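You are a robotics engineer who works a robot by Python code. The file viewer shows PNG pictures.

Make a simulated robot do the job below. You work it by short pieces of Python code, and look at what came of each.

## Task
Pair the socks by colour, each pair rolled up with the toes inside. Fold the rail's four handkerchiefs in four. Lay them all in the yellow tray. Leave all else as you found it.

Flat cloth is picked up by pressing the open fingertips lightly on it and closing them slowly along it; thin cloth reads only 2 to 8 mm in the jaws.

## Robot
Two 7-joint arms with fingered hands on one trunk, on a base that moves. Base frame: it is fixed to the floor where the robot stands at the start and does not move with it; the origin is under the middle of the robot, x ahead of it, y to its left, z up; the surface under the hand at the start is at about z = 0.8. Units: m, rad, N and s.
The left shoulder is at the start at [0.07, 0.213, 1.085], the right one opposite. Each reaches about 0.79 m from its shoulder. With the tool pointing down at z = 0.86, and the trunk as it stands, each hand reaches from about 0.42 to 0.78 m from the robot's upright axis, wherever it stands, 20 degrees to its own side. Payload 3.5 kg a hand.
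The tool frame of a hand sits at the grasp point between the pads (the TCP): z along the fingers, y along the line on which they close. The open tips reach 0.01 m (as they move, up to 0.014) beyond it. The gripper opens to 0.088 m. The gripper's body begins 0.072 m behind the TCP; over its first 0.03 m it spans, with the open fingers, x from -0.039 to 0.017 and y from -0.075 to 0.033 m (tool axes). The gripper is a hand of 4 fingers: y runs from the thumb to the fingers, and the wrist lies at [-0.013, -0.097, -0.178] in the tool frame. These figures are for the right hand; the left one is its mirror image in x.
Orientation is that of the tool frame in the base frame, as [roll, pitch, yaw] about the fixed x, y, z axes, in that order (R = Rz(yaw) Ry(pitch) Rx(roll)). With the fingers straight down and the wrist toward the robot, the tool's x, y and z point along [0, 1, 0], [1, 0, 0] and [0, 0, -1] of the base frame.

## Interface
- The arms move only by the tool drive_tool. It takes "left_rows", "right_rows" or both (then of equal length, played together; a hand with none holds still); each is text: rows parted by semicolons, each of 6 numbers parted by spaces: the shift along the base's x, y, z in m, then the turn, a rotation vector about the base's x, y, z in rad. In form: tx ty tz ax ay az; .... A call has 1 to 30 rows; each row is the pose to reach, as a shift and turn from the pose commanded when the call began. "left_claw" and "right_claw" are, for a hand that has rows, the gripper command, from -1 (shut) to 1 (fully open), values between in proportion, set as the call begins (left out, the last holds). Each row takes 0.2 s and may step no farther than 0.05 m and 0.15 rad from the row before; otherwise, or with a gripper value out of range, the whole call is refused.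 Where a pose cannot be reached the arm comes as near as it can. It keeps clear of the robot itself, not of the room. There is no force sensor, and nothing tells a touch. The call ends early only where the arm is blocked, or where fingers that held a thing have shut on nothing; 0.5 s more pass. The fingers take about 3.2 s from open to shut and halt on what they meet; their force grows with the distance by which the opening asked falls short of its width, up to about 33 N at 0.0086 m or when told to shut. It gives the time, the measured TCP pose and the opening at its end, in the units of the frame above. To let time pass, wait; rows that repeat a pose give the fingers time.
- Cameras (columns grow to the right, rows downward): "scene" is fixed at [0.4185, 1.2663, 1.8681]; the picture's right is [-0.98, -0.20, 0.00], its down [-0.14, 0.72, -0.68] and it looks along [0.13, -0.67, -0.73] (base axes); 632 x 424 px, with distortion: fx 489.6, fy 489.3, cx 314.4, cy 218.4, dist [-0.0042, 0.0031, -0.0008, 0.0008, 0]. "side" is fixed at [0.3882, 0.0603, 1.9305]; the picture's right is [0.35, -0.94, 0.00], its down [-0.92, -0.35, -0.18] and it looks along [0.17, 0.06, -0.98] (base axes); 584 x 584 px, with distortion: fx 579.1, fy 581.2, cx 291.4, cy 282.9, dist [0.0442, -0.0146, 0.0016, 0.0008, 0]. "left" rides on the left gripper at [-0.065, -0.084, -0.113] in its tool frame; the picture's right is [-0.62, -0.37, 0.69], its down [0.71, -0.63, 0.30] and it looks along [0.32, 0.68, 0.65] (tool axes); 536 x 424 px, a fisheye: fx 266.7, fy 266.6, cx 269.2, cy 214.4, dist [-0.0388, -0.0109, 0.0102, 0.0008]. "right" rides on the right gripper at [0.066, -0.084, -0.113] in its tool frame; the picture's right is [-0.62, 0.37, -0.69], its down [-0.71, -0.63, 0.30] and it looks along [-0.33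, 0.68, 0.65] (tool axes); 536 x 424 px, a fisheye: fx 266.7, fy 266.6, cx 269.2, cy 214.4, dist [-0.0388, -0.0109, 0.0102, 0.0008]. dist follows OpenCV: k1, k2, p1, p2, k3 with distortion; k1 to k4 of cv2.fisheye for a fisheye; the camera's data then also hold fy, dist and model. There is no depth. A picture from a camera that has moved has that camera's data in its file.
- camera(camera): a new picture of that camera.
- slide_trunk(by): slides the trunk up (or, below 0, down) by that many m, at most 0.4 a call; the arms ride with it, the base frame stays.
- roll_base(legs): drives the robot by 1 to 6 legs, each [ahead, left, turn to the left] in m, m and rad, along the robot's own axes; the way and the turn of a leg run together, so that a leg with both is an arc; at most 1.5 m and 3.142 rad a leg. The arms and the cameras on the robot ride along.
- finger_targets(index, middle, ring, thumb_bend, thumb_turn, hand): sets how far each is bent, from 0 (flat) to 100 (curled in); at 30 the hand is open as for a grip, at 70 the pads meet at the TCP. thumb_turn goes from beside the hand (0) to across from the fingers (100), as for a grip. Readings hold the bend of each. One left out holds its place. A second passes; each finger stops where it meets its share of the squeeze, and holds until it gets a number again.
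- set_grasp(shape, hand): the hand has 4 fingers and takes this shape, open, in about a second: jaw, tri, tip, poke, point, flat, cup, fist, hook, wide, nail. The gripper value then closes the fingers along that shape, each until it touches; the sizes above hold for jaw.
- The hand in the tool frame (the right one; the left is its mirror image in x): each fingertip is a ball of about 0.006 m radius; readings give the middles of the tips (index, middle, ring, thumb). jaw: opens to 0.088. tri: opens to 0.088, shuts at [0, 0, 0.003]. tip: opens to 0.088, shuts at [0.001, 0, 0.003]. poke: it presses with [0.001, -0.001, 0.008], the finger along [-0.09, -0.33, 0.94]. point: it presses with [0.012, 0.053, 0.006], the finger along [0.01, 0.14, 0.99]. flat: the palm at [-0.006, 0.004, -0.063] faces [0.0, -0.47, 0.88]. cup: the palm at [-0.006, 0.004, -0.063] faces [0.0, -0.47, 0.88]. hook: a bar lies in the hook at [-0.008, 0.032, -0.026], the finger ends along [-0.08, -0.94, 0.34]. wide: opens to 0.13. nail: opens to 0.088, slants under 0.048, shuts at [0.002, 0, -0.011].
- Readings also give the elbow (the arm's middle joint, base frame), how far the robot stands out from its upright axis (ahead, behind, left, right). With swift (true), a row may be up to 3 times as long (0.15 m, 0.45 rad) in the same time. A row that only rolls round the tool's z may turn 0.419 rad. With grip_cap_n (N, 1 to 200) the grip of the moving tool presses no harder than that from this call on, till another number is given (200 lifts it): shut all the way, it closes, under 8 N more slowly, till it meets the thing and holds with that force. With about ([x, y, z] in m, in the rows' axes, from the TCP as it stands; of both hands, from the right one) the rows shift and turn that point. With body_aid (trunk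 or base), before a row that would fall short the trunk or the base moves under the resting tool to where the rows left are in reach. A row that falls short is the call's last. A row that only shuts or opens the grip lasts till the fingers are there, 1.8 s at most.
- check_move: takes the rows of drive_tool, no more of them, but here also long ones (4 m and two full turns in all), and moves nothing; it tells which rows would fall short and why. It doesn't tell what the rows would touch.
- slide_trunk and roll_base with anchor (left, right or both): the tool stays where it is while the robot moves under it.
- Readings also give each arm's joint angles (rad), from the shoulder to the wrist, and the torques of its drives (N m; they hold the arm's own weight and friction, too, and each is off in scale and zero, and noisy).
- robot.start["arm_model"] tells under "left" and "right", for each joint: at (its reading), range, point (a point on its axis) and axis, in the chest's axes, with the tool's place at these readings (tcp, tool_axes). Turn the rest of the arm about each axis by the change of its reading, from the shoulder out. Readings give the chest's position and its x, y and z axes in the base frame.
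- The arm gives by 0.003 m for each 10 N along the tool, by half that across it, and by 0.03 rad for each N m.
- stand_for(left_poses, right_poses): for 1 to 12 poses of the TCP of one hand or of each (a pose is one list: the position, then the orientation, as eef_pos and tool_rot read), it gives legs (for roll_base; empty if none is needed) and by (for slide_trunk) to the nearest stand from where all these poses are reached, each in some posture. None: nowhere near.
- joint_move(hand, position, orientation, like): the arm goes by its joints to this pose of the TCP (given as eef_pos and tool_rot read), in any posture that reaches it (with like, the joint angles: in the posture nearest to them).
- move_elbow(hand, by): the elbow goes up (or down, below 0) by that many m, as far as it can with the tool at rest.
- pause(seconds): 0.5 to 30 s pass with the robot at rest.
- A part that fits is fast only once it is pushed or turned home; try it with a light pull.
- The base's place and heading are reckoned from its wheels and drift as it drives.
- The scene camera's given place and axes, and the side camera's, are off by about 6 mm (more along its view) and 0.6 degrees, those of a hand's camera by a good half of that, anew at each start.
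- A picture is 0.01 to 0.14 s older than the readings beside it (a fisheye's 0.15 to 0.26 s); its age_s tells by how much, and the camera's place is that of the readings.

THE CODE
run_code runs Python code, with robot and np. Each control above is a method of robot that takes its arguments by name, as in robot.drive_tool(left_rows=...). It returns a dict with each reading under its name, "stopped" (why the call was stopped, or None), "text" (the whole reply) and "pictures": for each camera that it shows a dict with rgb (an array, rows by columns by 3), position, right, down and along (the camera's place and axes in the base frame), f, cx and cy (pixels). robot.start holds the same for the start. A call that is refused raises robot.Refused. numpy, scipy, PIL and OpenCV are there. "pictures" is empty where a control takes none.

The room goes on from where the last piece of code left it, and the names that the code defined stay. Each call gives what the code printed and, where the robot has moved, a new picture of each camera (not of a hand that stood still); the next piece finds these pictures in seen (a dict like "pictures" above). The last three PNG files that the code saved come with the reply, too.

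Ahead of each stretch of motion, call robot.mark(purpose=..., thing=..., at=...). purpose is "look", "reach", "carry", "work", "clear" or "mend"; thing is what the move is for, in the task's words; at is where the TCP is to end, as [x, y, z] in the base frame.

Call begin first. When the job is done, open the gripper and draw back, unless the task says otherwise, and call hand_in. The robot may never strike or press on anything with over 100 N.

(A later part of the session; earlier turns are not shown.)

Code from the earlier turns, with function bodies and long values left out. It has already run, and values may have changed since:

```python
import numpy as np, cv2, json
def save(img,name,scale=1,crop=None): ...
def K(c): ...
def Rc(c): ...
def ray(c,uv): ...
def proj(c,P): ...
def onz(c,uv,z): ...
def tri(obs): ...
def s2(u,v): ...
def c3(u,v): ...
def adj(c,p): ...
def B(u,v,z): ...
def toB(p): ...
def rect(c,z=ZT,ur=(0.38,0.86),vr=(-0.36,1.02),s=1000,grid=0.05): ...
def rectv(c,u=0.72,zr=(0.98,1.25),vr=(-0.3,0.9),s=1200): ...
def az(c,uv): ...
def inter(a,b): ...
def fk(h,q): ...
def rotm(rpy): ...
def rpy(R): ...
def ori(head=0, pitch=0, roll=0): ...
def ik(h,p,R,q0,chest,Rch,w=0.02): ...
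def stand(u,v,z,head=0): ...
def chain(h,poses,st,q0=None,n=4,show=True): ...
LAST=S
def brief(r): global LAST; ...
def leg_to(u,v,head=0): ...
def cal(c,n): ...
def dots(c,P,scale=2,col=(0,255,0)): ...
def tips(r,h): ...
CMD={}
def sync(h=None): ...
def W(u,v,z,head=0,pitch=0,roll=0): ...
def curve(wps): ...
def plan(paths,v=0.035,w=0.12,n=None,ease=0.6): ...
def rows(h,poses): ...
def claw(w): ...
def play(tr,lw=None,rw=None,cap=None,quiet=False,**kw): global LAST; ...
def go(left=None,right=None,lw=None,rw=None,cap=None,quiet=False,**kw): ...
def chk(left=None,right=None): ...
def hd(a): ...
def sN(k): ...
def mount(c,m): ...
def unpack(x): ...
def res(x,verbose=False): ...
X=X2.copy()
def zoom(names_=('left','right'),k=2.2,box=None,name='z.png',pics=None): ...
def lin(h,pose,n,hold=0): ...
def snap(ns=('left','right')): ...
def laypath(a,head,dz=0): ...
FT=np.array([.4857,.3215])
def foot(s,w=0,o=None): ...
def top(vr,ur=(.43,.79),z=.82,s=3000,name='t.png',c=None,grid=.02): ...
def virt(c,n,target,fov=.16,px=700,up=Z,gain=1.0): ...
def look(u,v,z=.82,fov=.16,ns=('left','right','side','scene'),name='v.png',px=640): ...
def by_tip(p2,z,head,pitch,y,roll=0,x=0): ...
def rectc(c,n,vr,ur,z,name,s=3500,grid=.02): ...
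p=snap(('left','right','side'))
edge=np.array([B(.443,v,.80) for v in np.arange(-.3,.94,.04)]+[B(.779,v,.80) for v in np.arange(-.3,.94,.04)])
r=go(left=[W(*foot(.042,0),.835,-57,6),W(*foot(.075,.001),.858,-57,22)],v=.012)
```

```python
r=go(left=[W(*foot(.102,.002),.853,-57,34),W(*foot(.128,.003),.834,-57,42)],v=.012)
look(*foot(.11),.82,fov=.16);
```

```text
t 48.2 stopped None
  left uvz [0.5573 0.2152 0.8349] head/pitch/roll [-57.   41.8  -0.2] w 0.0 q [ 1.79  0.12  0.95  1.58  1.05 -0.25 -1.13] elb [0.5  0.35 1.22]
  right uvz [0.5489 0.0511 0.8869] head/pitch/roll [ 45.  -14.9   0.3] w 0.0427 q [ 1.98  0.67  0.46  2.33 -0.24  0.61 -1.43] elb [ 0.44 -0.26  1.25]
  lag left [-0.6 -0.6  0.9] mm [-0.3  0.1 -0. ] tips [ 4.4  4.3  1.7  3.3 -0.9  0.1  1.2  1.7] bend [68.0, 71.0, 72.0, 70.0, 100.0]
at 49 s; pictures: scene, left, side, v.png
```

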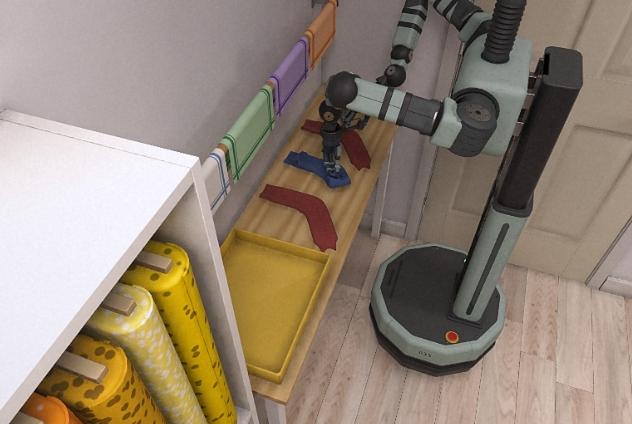

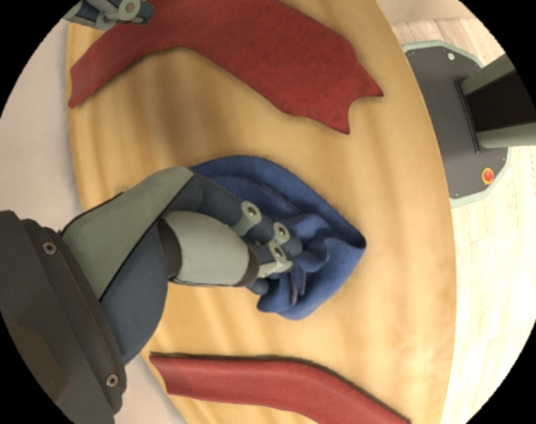

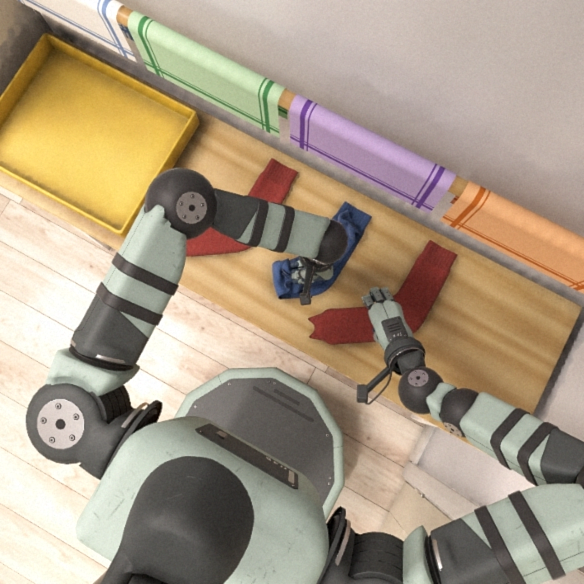

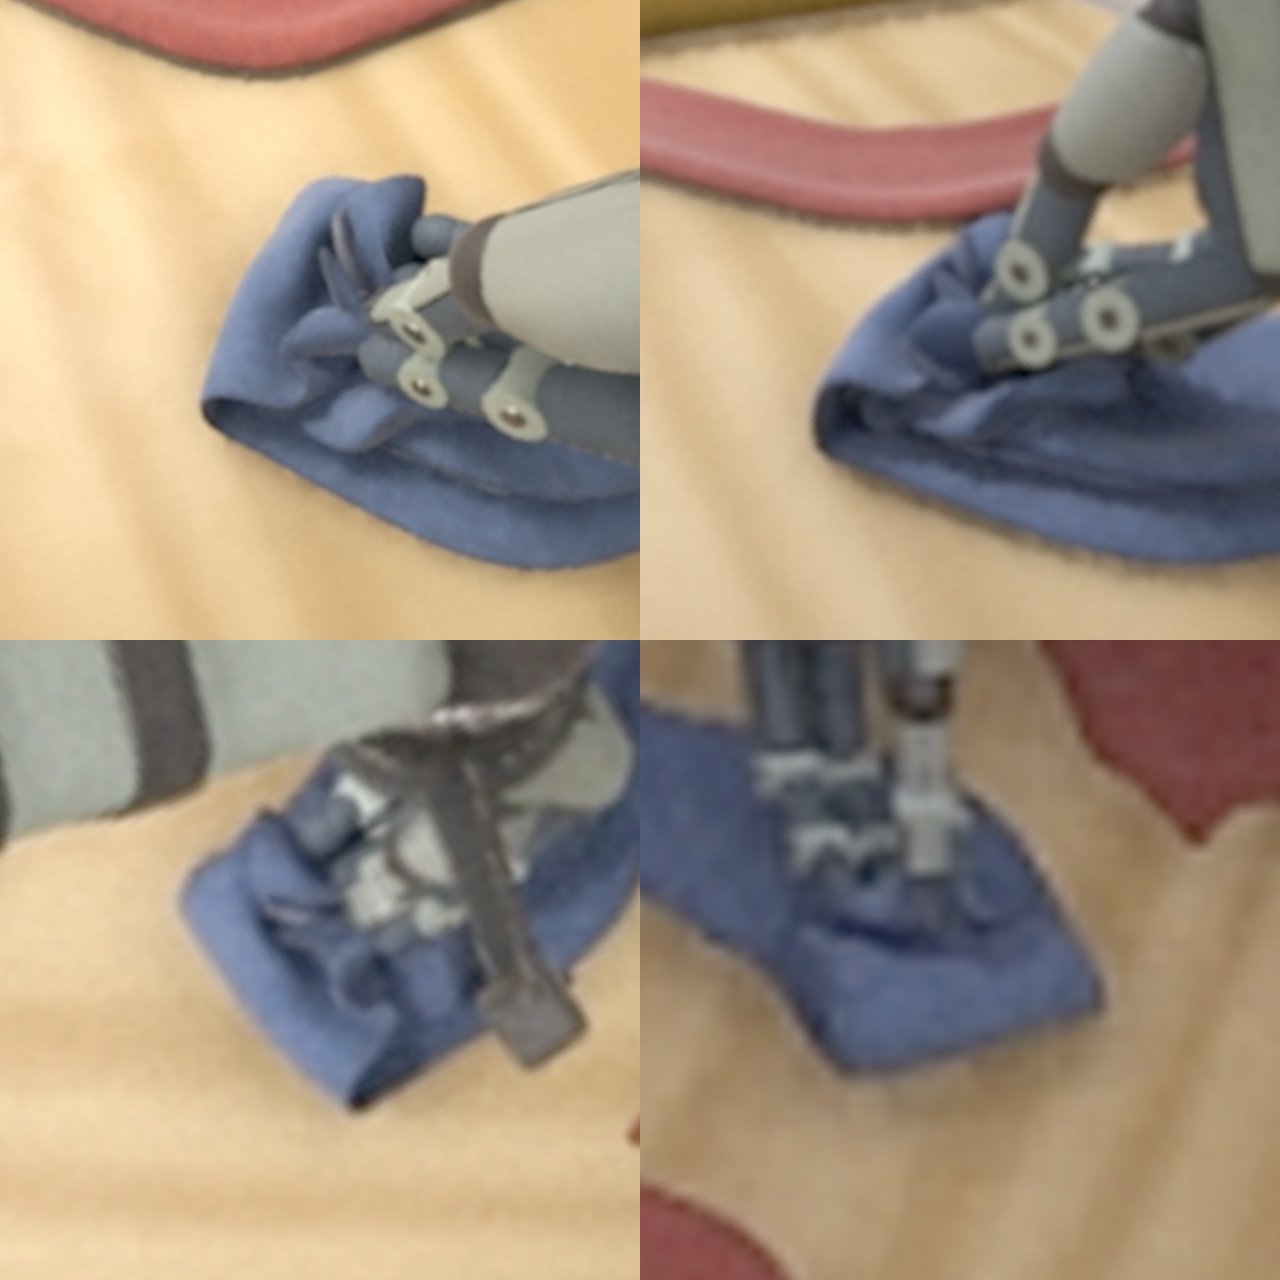

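```python
tp=toB(tips(LAST,'left')[3]); s0=(tp[:2]-FT)@hd(-57); print(tp,s0)
tr=[]
for i in range(1,9):
    t=i*.2; w=min(.044,.0275*t); th=42-6.5*i
    tr.append(by_tip(foot(s0-.002+.016*i/8,.003),tp[2]-.004*min(1,i/4),-57,th,-(min(1,i/2)*.0065+w/2)))
r=play({'left':tr},lw=.044)
print(toB(tips(r,'left')))
look(*foot(.11));
```

```text
[0.5582 0.216  0.8328] 0.12795100781360286
t 51.4 stopped None
  left uvz [0.5803 0.18   0.8382] head/pitch/roll [-57.  -10.1  -0.1] w 0.0443 q [ 1.58  0.76  0.98  2.02  0.18  0.3  -1.61] elb [0.44 0.52 1.16]
  right uvz [0.549  0.051  0.8869] head/pitch/roll [ 45.  -14.9   0.3] w 0.0427 q [ 1.97  0.67  0.46  2.33 -0.25  0.61 -1.44] elb [ 0.44 -0.26  1.25]
  lag left [-0.2 -1.   1.5] mm [-0.2  0.   0. ] tips [ 27.8   2.6  27.9   3.1  28.2   0.8 -29.5   2.4] bend [50.0, 50.0, 50.0, 50.0, 100.0]
[[0.5915 0.154  0.8405]
 [0.6028 0.1612 0.84  ]
 [0.6147 0.169  0.8423]
 [0.5641 0.2036 0.8307]]
at 51 s; pictures: scene, left, side, v.png
```

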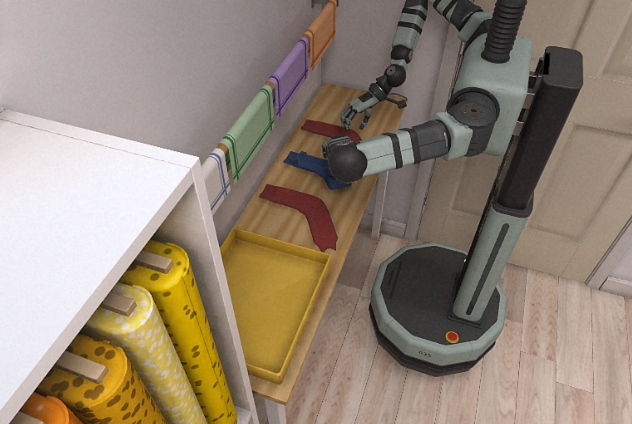

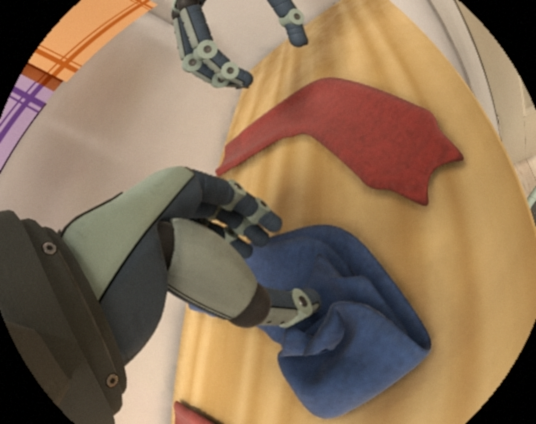

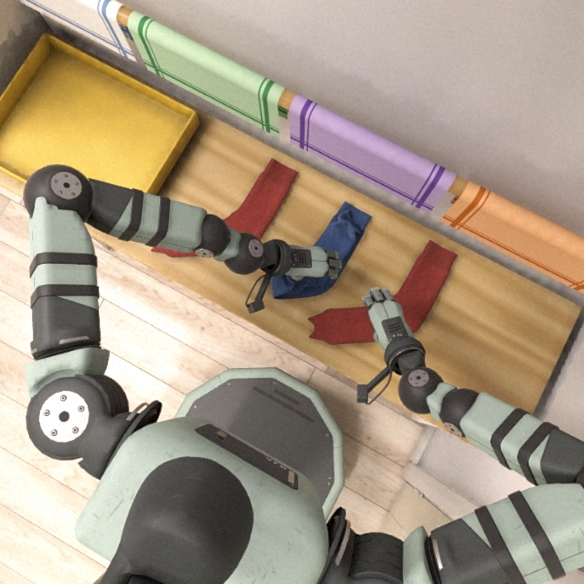

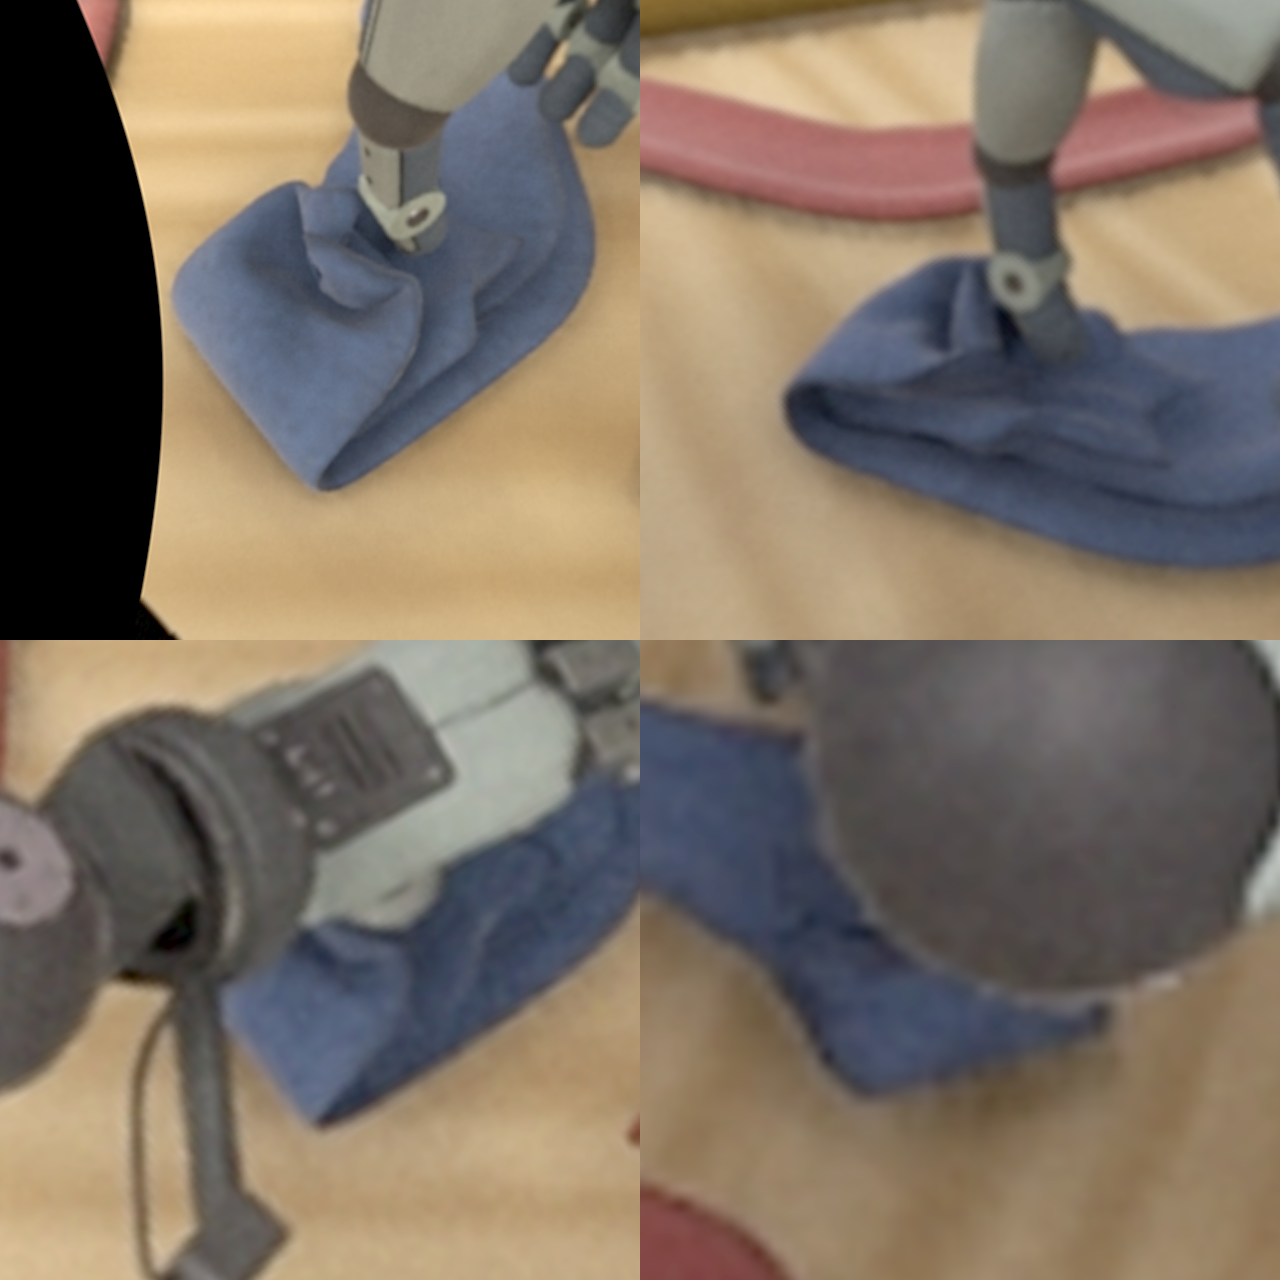

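```python
robot.mark(purpose='work',thing='blue socks, roll from the toes',at=B(*foot(.08),.835).tolist())
r=go(left=[by_tip(foot(.138,.002),.852,-57,-10,-.029),by_tip(foot(.08,.001),.853,-57,-9,-.029),by_tip(foot(.054,0),.830,-57,-9,-.029)],v=.02)
p=look(*foot(.11),fov=.2);top((.10,.34),(.46,.78),z=.815,s=3200);
```

```text
t 53.8 stopped None
  left uvz [0.5303 0.2519 0.8386] head/pitch/roll [-57.   -9.   -0.2] w 0.0443 q [ 1.62  1.07  0.9   2.21  0.19  0.26 -1.8 ] elb [0.37 0.58 1.16]
  right uvz [0.5488 0.051  0.8867] head/pitch/roll [ 45.  -14.9   0.3] w 0.0427 q [ 1.97  0.67  0.46  2.33 -0.25  0.6  -1.44] elb [ 0.44 -0.26  1.25]
  lag left [-0.2 -0.7  1.1] mm [-0.1  0.2 -0. ] tips [ 27.8   2.6  27.9   3.1  28.2   0.8 -29.5   2.4] bend [50.0, 50.0, 50.0, 50.0, 100.0]
at 54 s; pictures: scene, left, side, v.png, t.png
```

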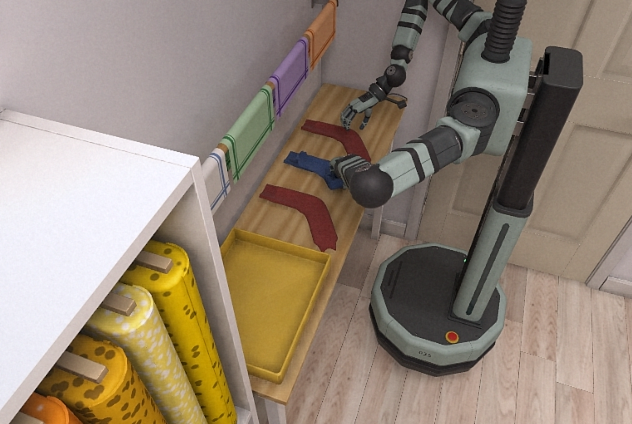

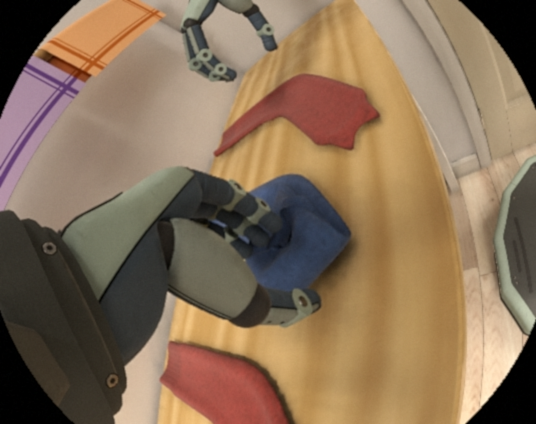

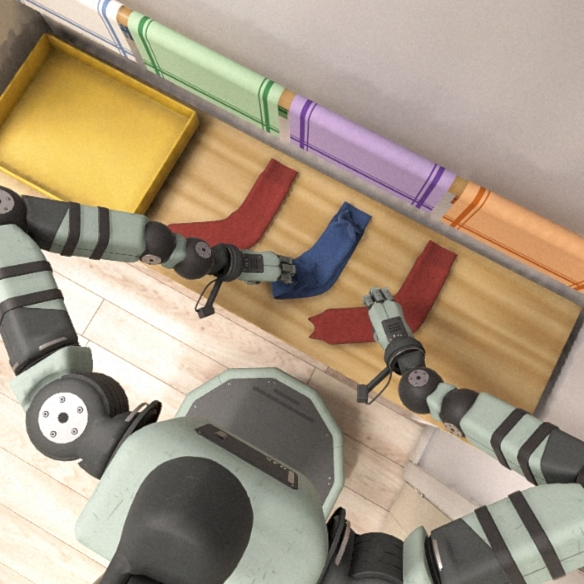

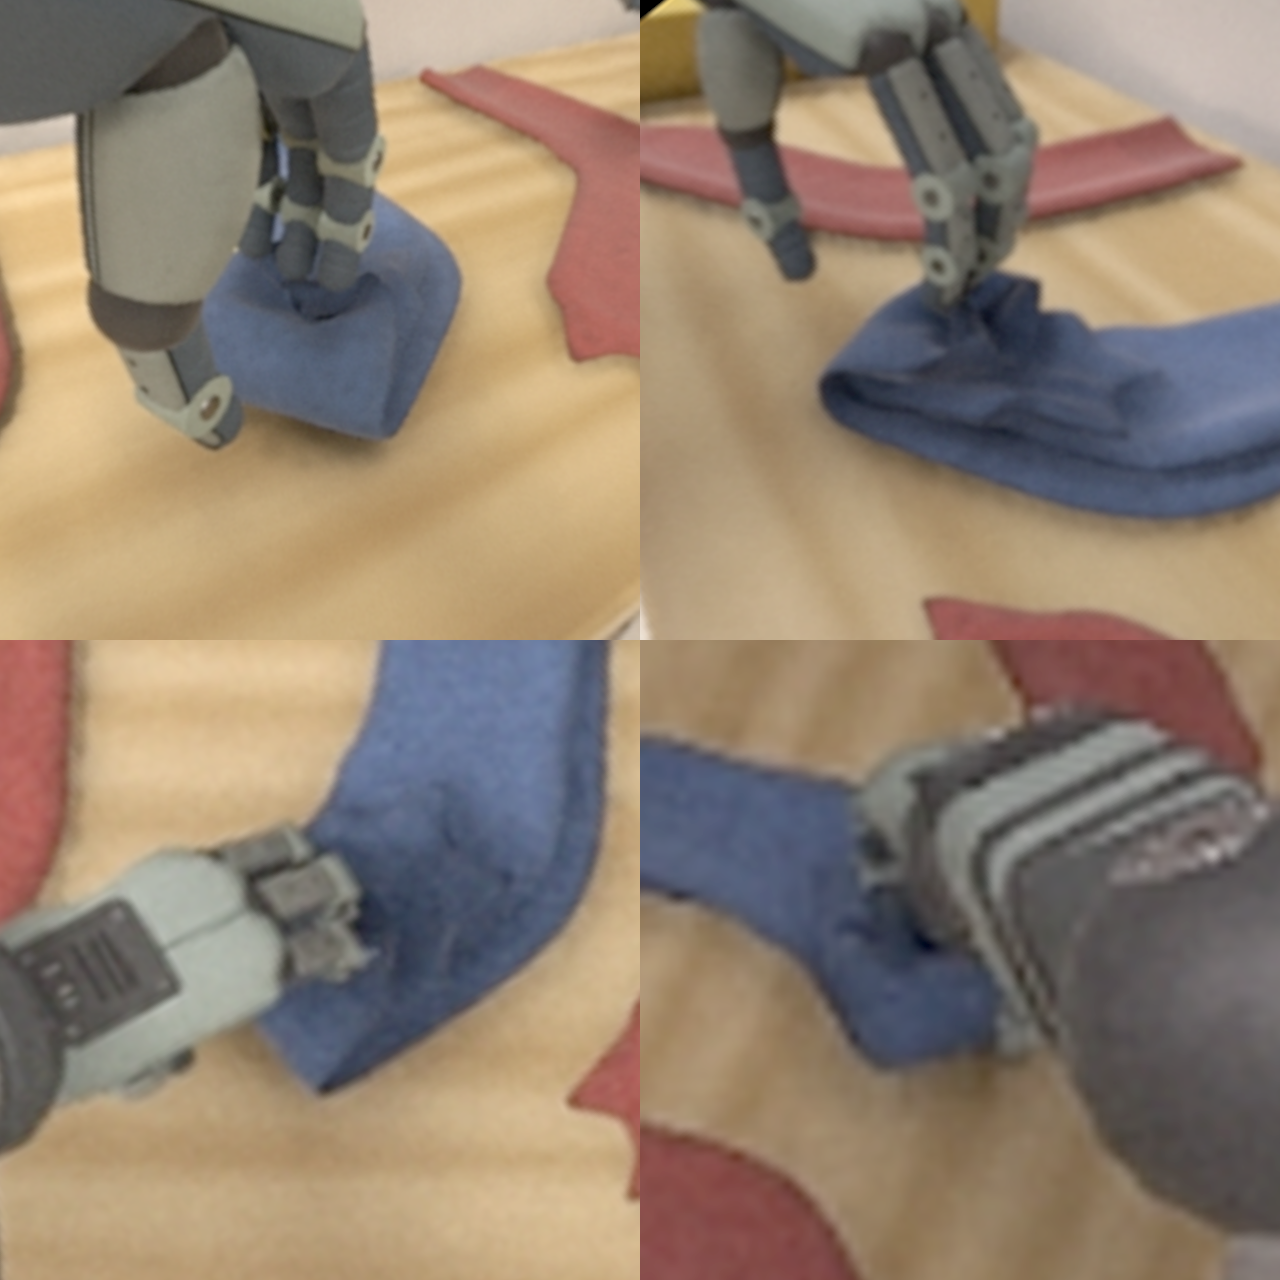

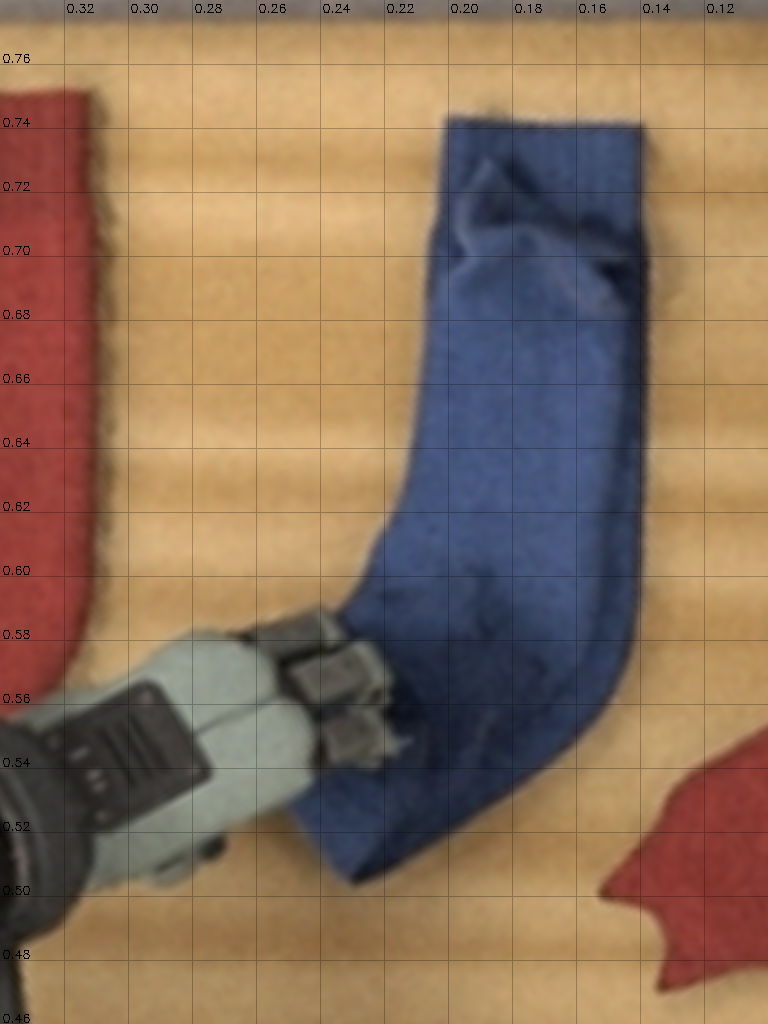

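```python
def scoop(c,head,w0,s_back=.008,push=.022,p0=-24,p1=-35,zt=.8058,n=6,hold=2,w1=0.,hand='left',x=0):
    # c: middle of the bundle's rear edge; thumb goes down behind it, then slides forward on the bench as the hand closes
    c=np.array(c);d=hd(head)
    a=by_tip(c-s_back*d,zt,head,p0,-(w0/2+.0065),x=x)
    tr=[]
    for i in range(1,n+hold+1):
        f=min(1,i/n); w=max(max(w1,.004),w0-.0055*i)
        tr.append(by_tip(c+(-s_back+push*f)*d,zt,head,p0+(p1-p0)*f,-(w/2+.0065),x=x))
    return a,tr
c2=foot(.078,0)
a,tr=scoop(c2,-48,.028)
r=go(left=[a],lw=.028,v=.008,w=.07)
look(*foot(.09),fov=.13,ns=('left','right'),name='a.png');
r=play({'left':tr},lw=0)
look(*foot(.09),fov=.13,ns=('left','right'));
```

```text
t 55.4 stopped None
  left uvz [0.5343 0.2487 0.8181] head/pitch/roll [-47.8 -24.    0.1] w 0.0296 q [ 1.3   1.12  0.86  2.17 -0.38  0.28 -2.1 ] elb [0.35 0.59 1.12]
  right uvz [0.5489 0.0509 0.8866] head/pitch/roll [ 45.  -14.9   0.3] w 0.0427 q [ 1.97  0.67  0.46  2.32 -0.25  0.6  -1.44] elb [ 0.44 -0.26  1.25]
  lag left [-0.3 -0.4  1.2] mm [ 0.1 -0.1  0.2] tips [ 20.1   2.9  20.3   3.3  19.1   0.  -20.1   2.1] bend [58.0, 57.0, 57.0, 56.0, 100.0]
t 57.6 stopped None
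  left uvz [0.5412 0.2408 0.8164] head/pitch/roll [-47.8 -35.3  -0.2] w 0.0 q [ 1.14  1.07  0.87  2.06 -0.66  0.1  -2.19] elb [0.35 0.58 1.09]
  right uvz [0.5488 0.0509 0.8866] head/pitch/roll [ 45.  -14.9   0.3] w 0.0427 q [ 1.97  0.67  0.46  2.32 -0.25  0.6  -1.44] elb [ 0.44 -0.26  1.25]
  lag left [ 0.1 -1.   3.3] mm [-0.4 -0.1  0.2] tips [ 5.5  4.5  2.7  6.  -1.3  1.1 -9.7  4.4] bend [67.0, 70.0, 72.0, 70.0, 100.0]
at 58 s; pictures: scene, left, side, a.png, v.png
```

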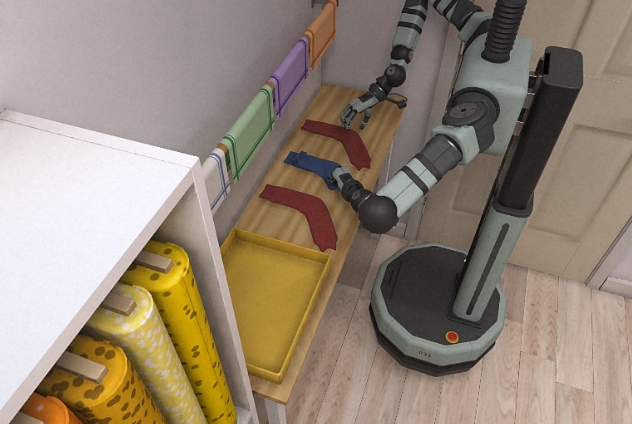

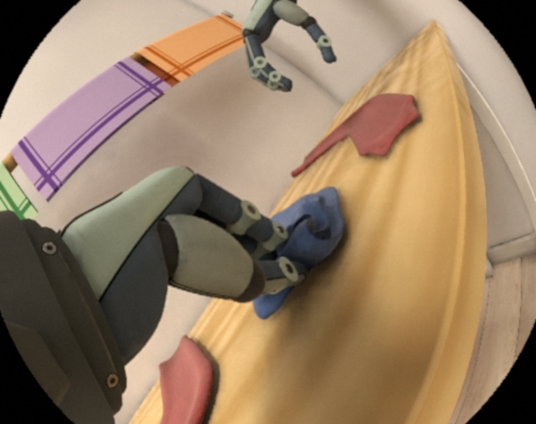

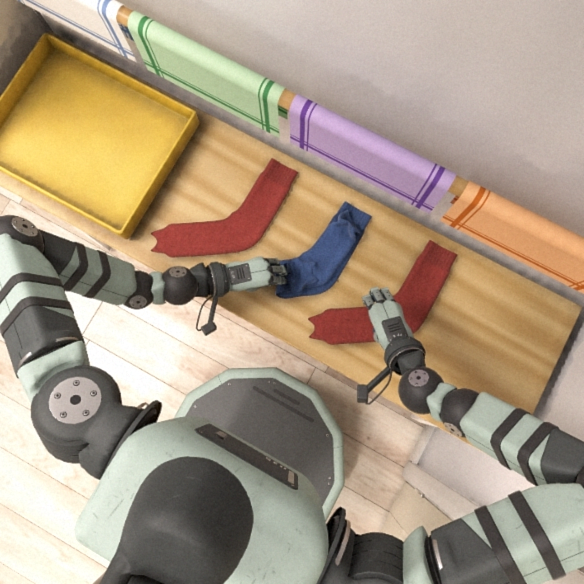

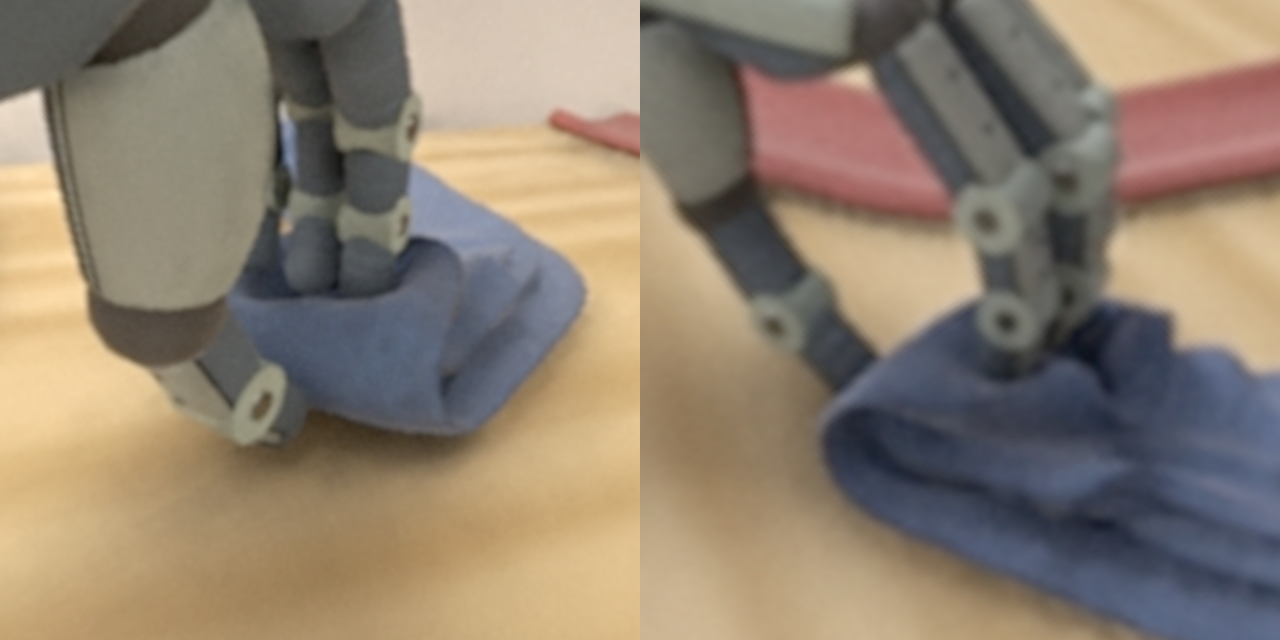

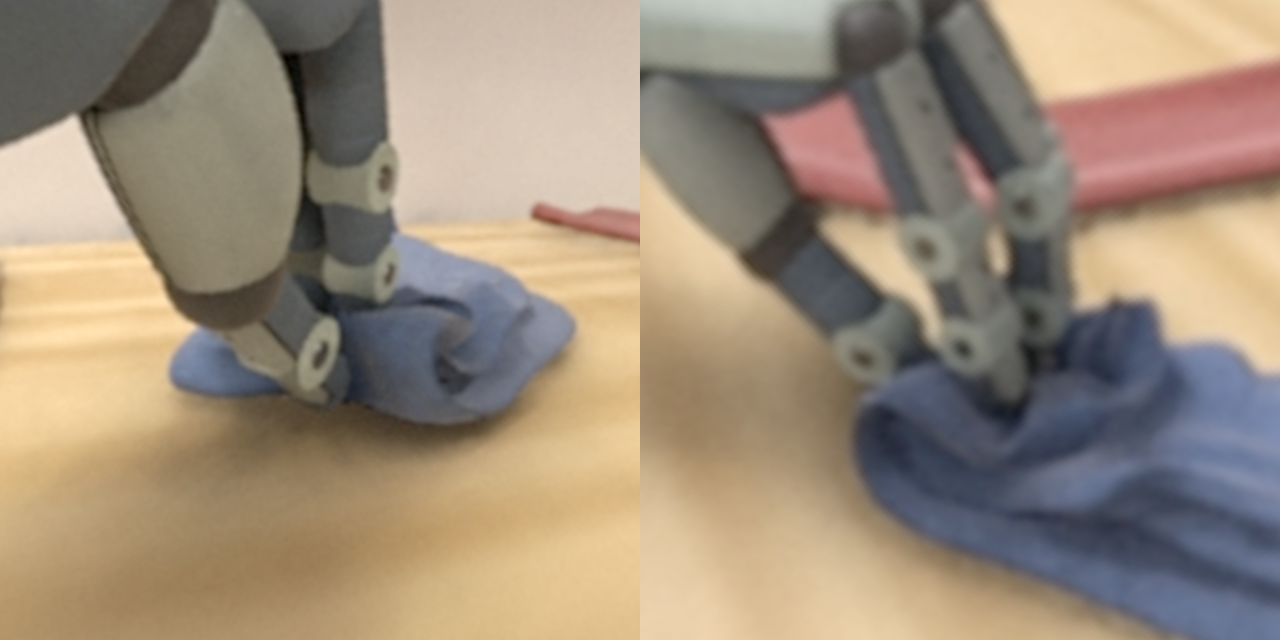

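```python
r=go(left=[W(*foot(.102,.001),.842,-47,-20),W(*foot(.135,.003),.866,-44,5)],v=.012)
look(*foot(.135),.835,fov=.16);
```

```text
t 60.1 stopped None
  left uvz [0.561  0.209  0.8676] head/pitch/roll [-44.1   4.8  -0.1] w 0.0 q [ 1.79  0.67  1.01  2.14  0.65  0.38 -1.05] elb [0.45 0.5  1.22]
  right uvz [0.5488 0.0509 0.8869] head/pitch/roll [ 45.  -14.9   0.3] w 0.0427 q [ 1.97  0.67  0.46  2.32 -0.25  0.61 -1.44] elb [ 0.44 -0.26  1.25]
  lag left [-0.7 -0.9  1.6] mm [-0.2 -0.  -0.1] tips [ 5.5  4.5 -0.2  3.3 -2.8  1.5 -7.8  3.6] bend [66.0, 71.0, 72.0, 70.0, 100.0]
at 61 s; pictures: scene, left, side, v.png
```

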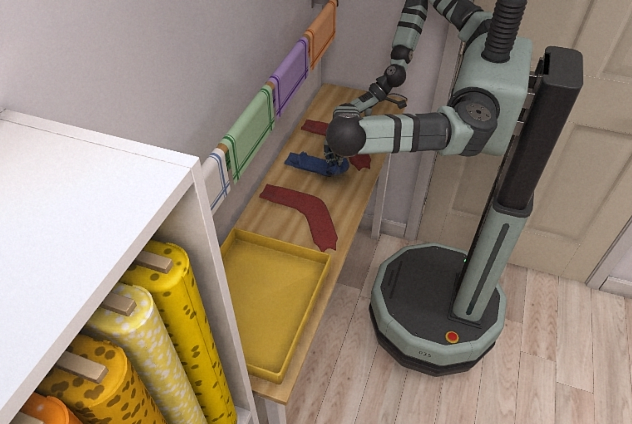

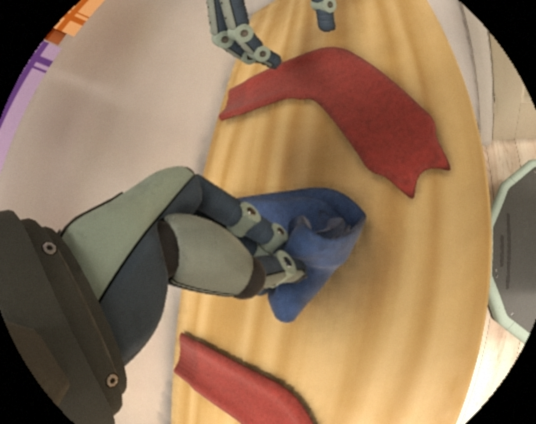

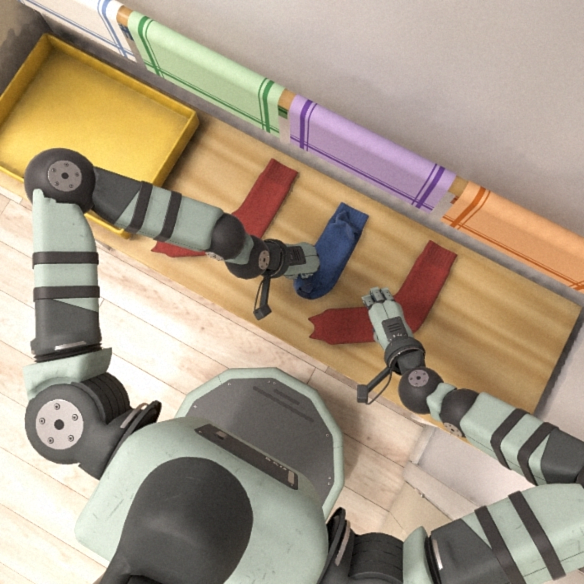

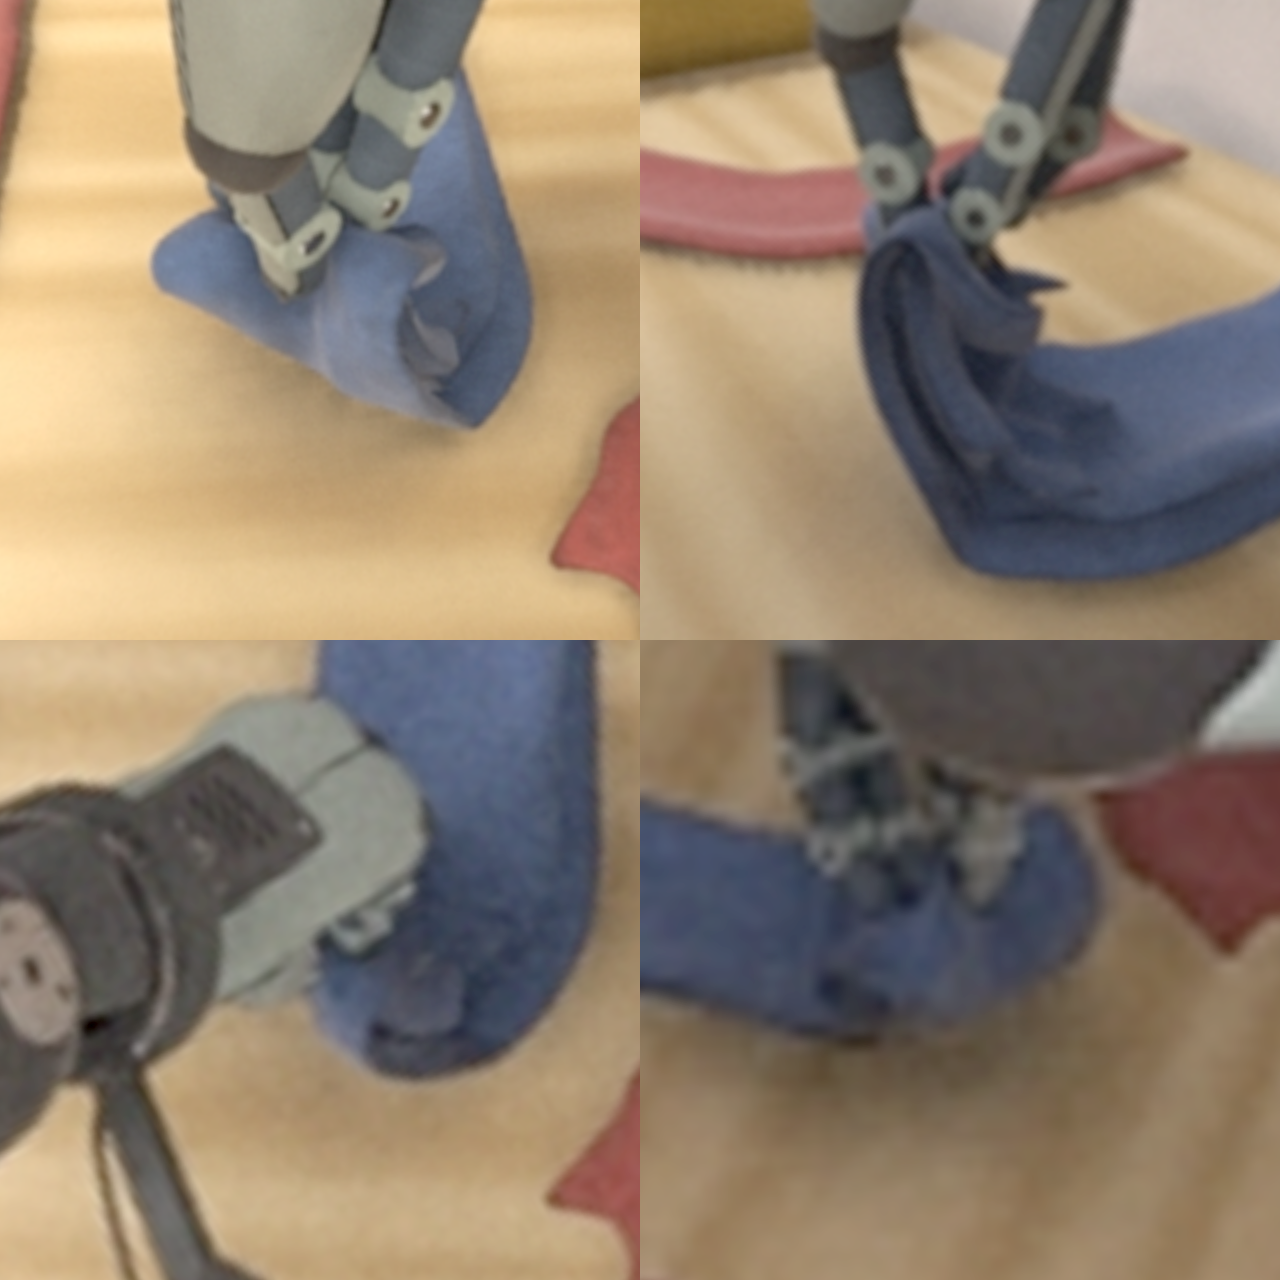

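```python
r=go(left=[W(.569,.200,.893,-42,12),W(.588,.187,.882,-38,25),W(.601,.182,.843,-35,40)],v=.012)
look(.585,.185,.825,fov=.16);
```

```text
t 66.4 stopped None
  left uvz [0.6005 0.1812 0.8446] head/pitch/roll [-35.   39.9  -0.2] w 0.0 q [ 1.75  0.04  0.96  1.29  1.07 -0.36 -0.91] elb [0.5  0.32 1.21]
  right uvz [0.5486 0.0509 0.8869] head/pitch/roll [ 44.9 -14.9   0.3] w 0.0427 q [ 1.97  0.66  0.46  2.33 -0.25  0.61 -1.44] elb [ 0.44 -0.26  1.25]
  lag left [-0.5 -0.8  1.6] mm [-0.2  0.   0. ] tips [ 5.5  4.5 -0.2  3.3 -2.8  1.5 -7.8  3.6] bend [66.0, 71.0, 72.0, 70.0, 100.0]
at 67 s; pictures: scene, left, side, v.png
```

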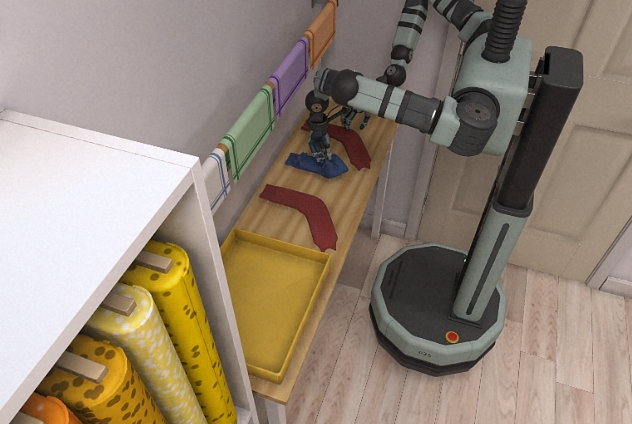

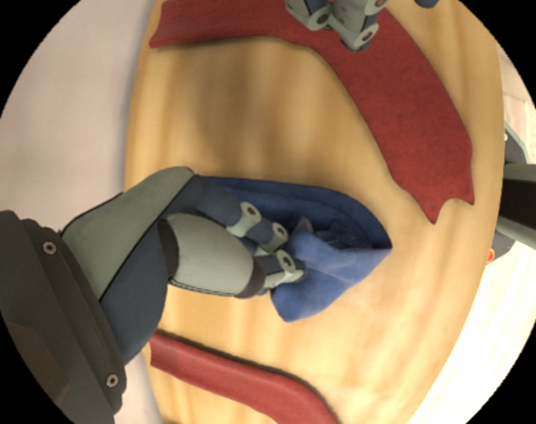

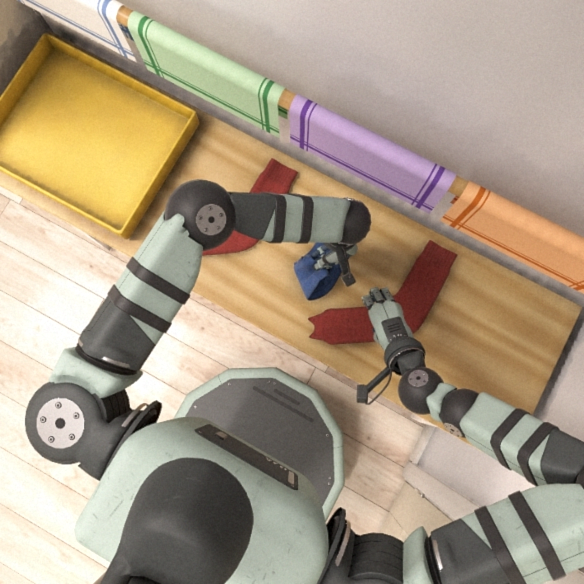

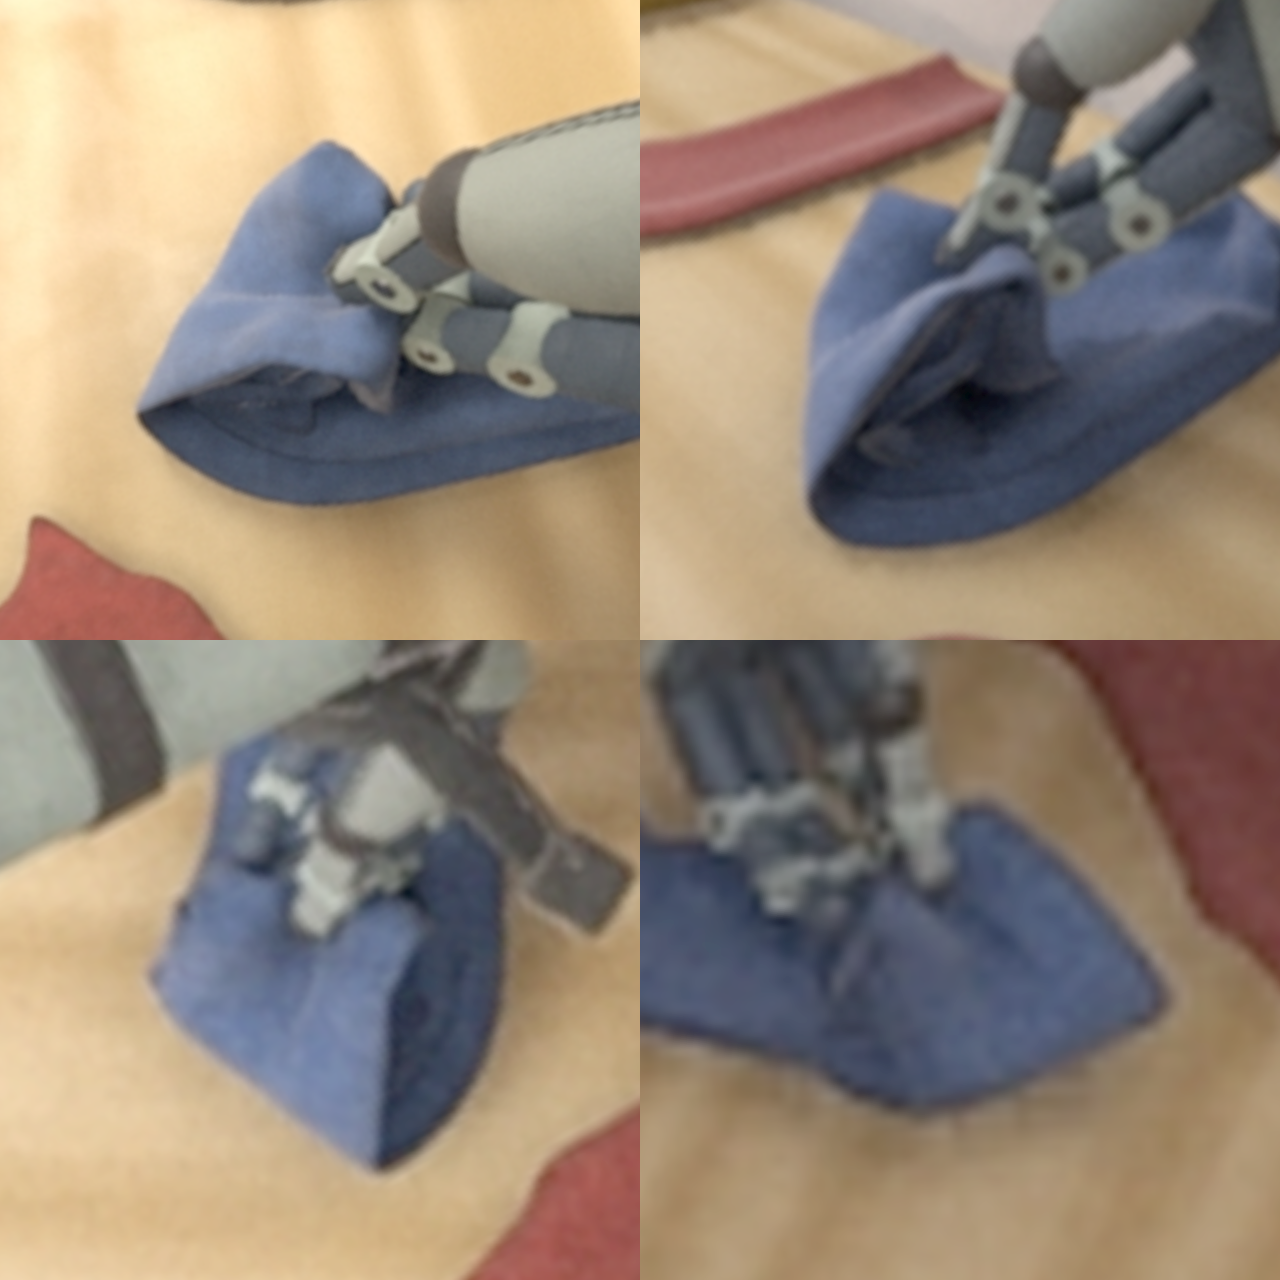

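```python
def release(head,p0,p1,w1=.044,adv=.012,dz=-.005,n=8,hand='left'):
    R=CMD[hand][1]; t=toB(CMD[hand][0]+R@np.array([0,-.0075,.003]));tr=[]
    for i in range(1,n+1):
        w=min(w1,.0055*i); f=i/n
        tr.append(by_tip(t[:2]+adv*f*hd(head),t[2]+dz*min(1,2*f),head,p0+(p1-p0)*f,-(w/2+.0065)))
    return tr
r=go(left=[W(.606,.173,.836,-33,44)],v=.008,quiet=True)
r=play({'left':release(-33,44,-10,adv=.008)},lw=.044)
look(.585,.185,.825,fov=.16);
```

```text
t 69.5 stopped None
  left uvz [0.6294 0.157  0.8431] head/pitch/roll [-32.6 -10.1  -0.3] w 0.0446 q [ 1.64  0.52  0.96  1.95  0.3   0.66 -1.08] elb [0.48 0.46 1.18]
  right uvz [0.5489 0.0509 0.887 ] head/pitch/roll [ 45.  -14.9   0.3] w 0.0427 q [ 1.97  0.67  0.46  2.33 -0.25  0.61 -1.44] elb [ 0.44 -0.26  1.25]
  lag left [-0.2 -0.7  1.1] mm [-0.3  0.1  0.4] tips [ 27.9   2.8  28.6   3.   29.4   0.2 -29.1   2.4] bend [50.0, 50.0, 50.0, 50.0, 100.0]
at 70 s; pictures: scene, left, side, v.png
```

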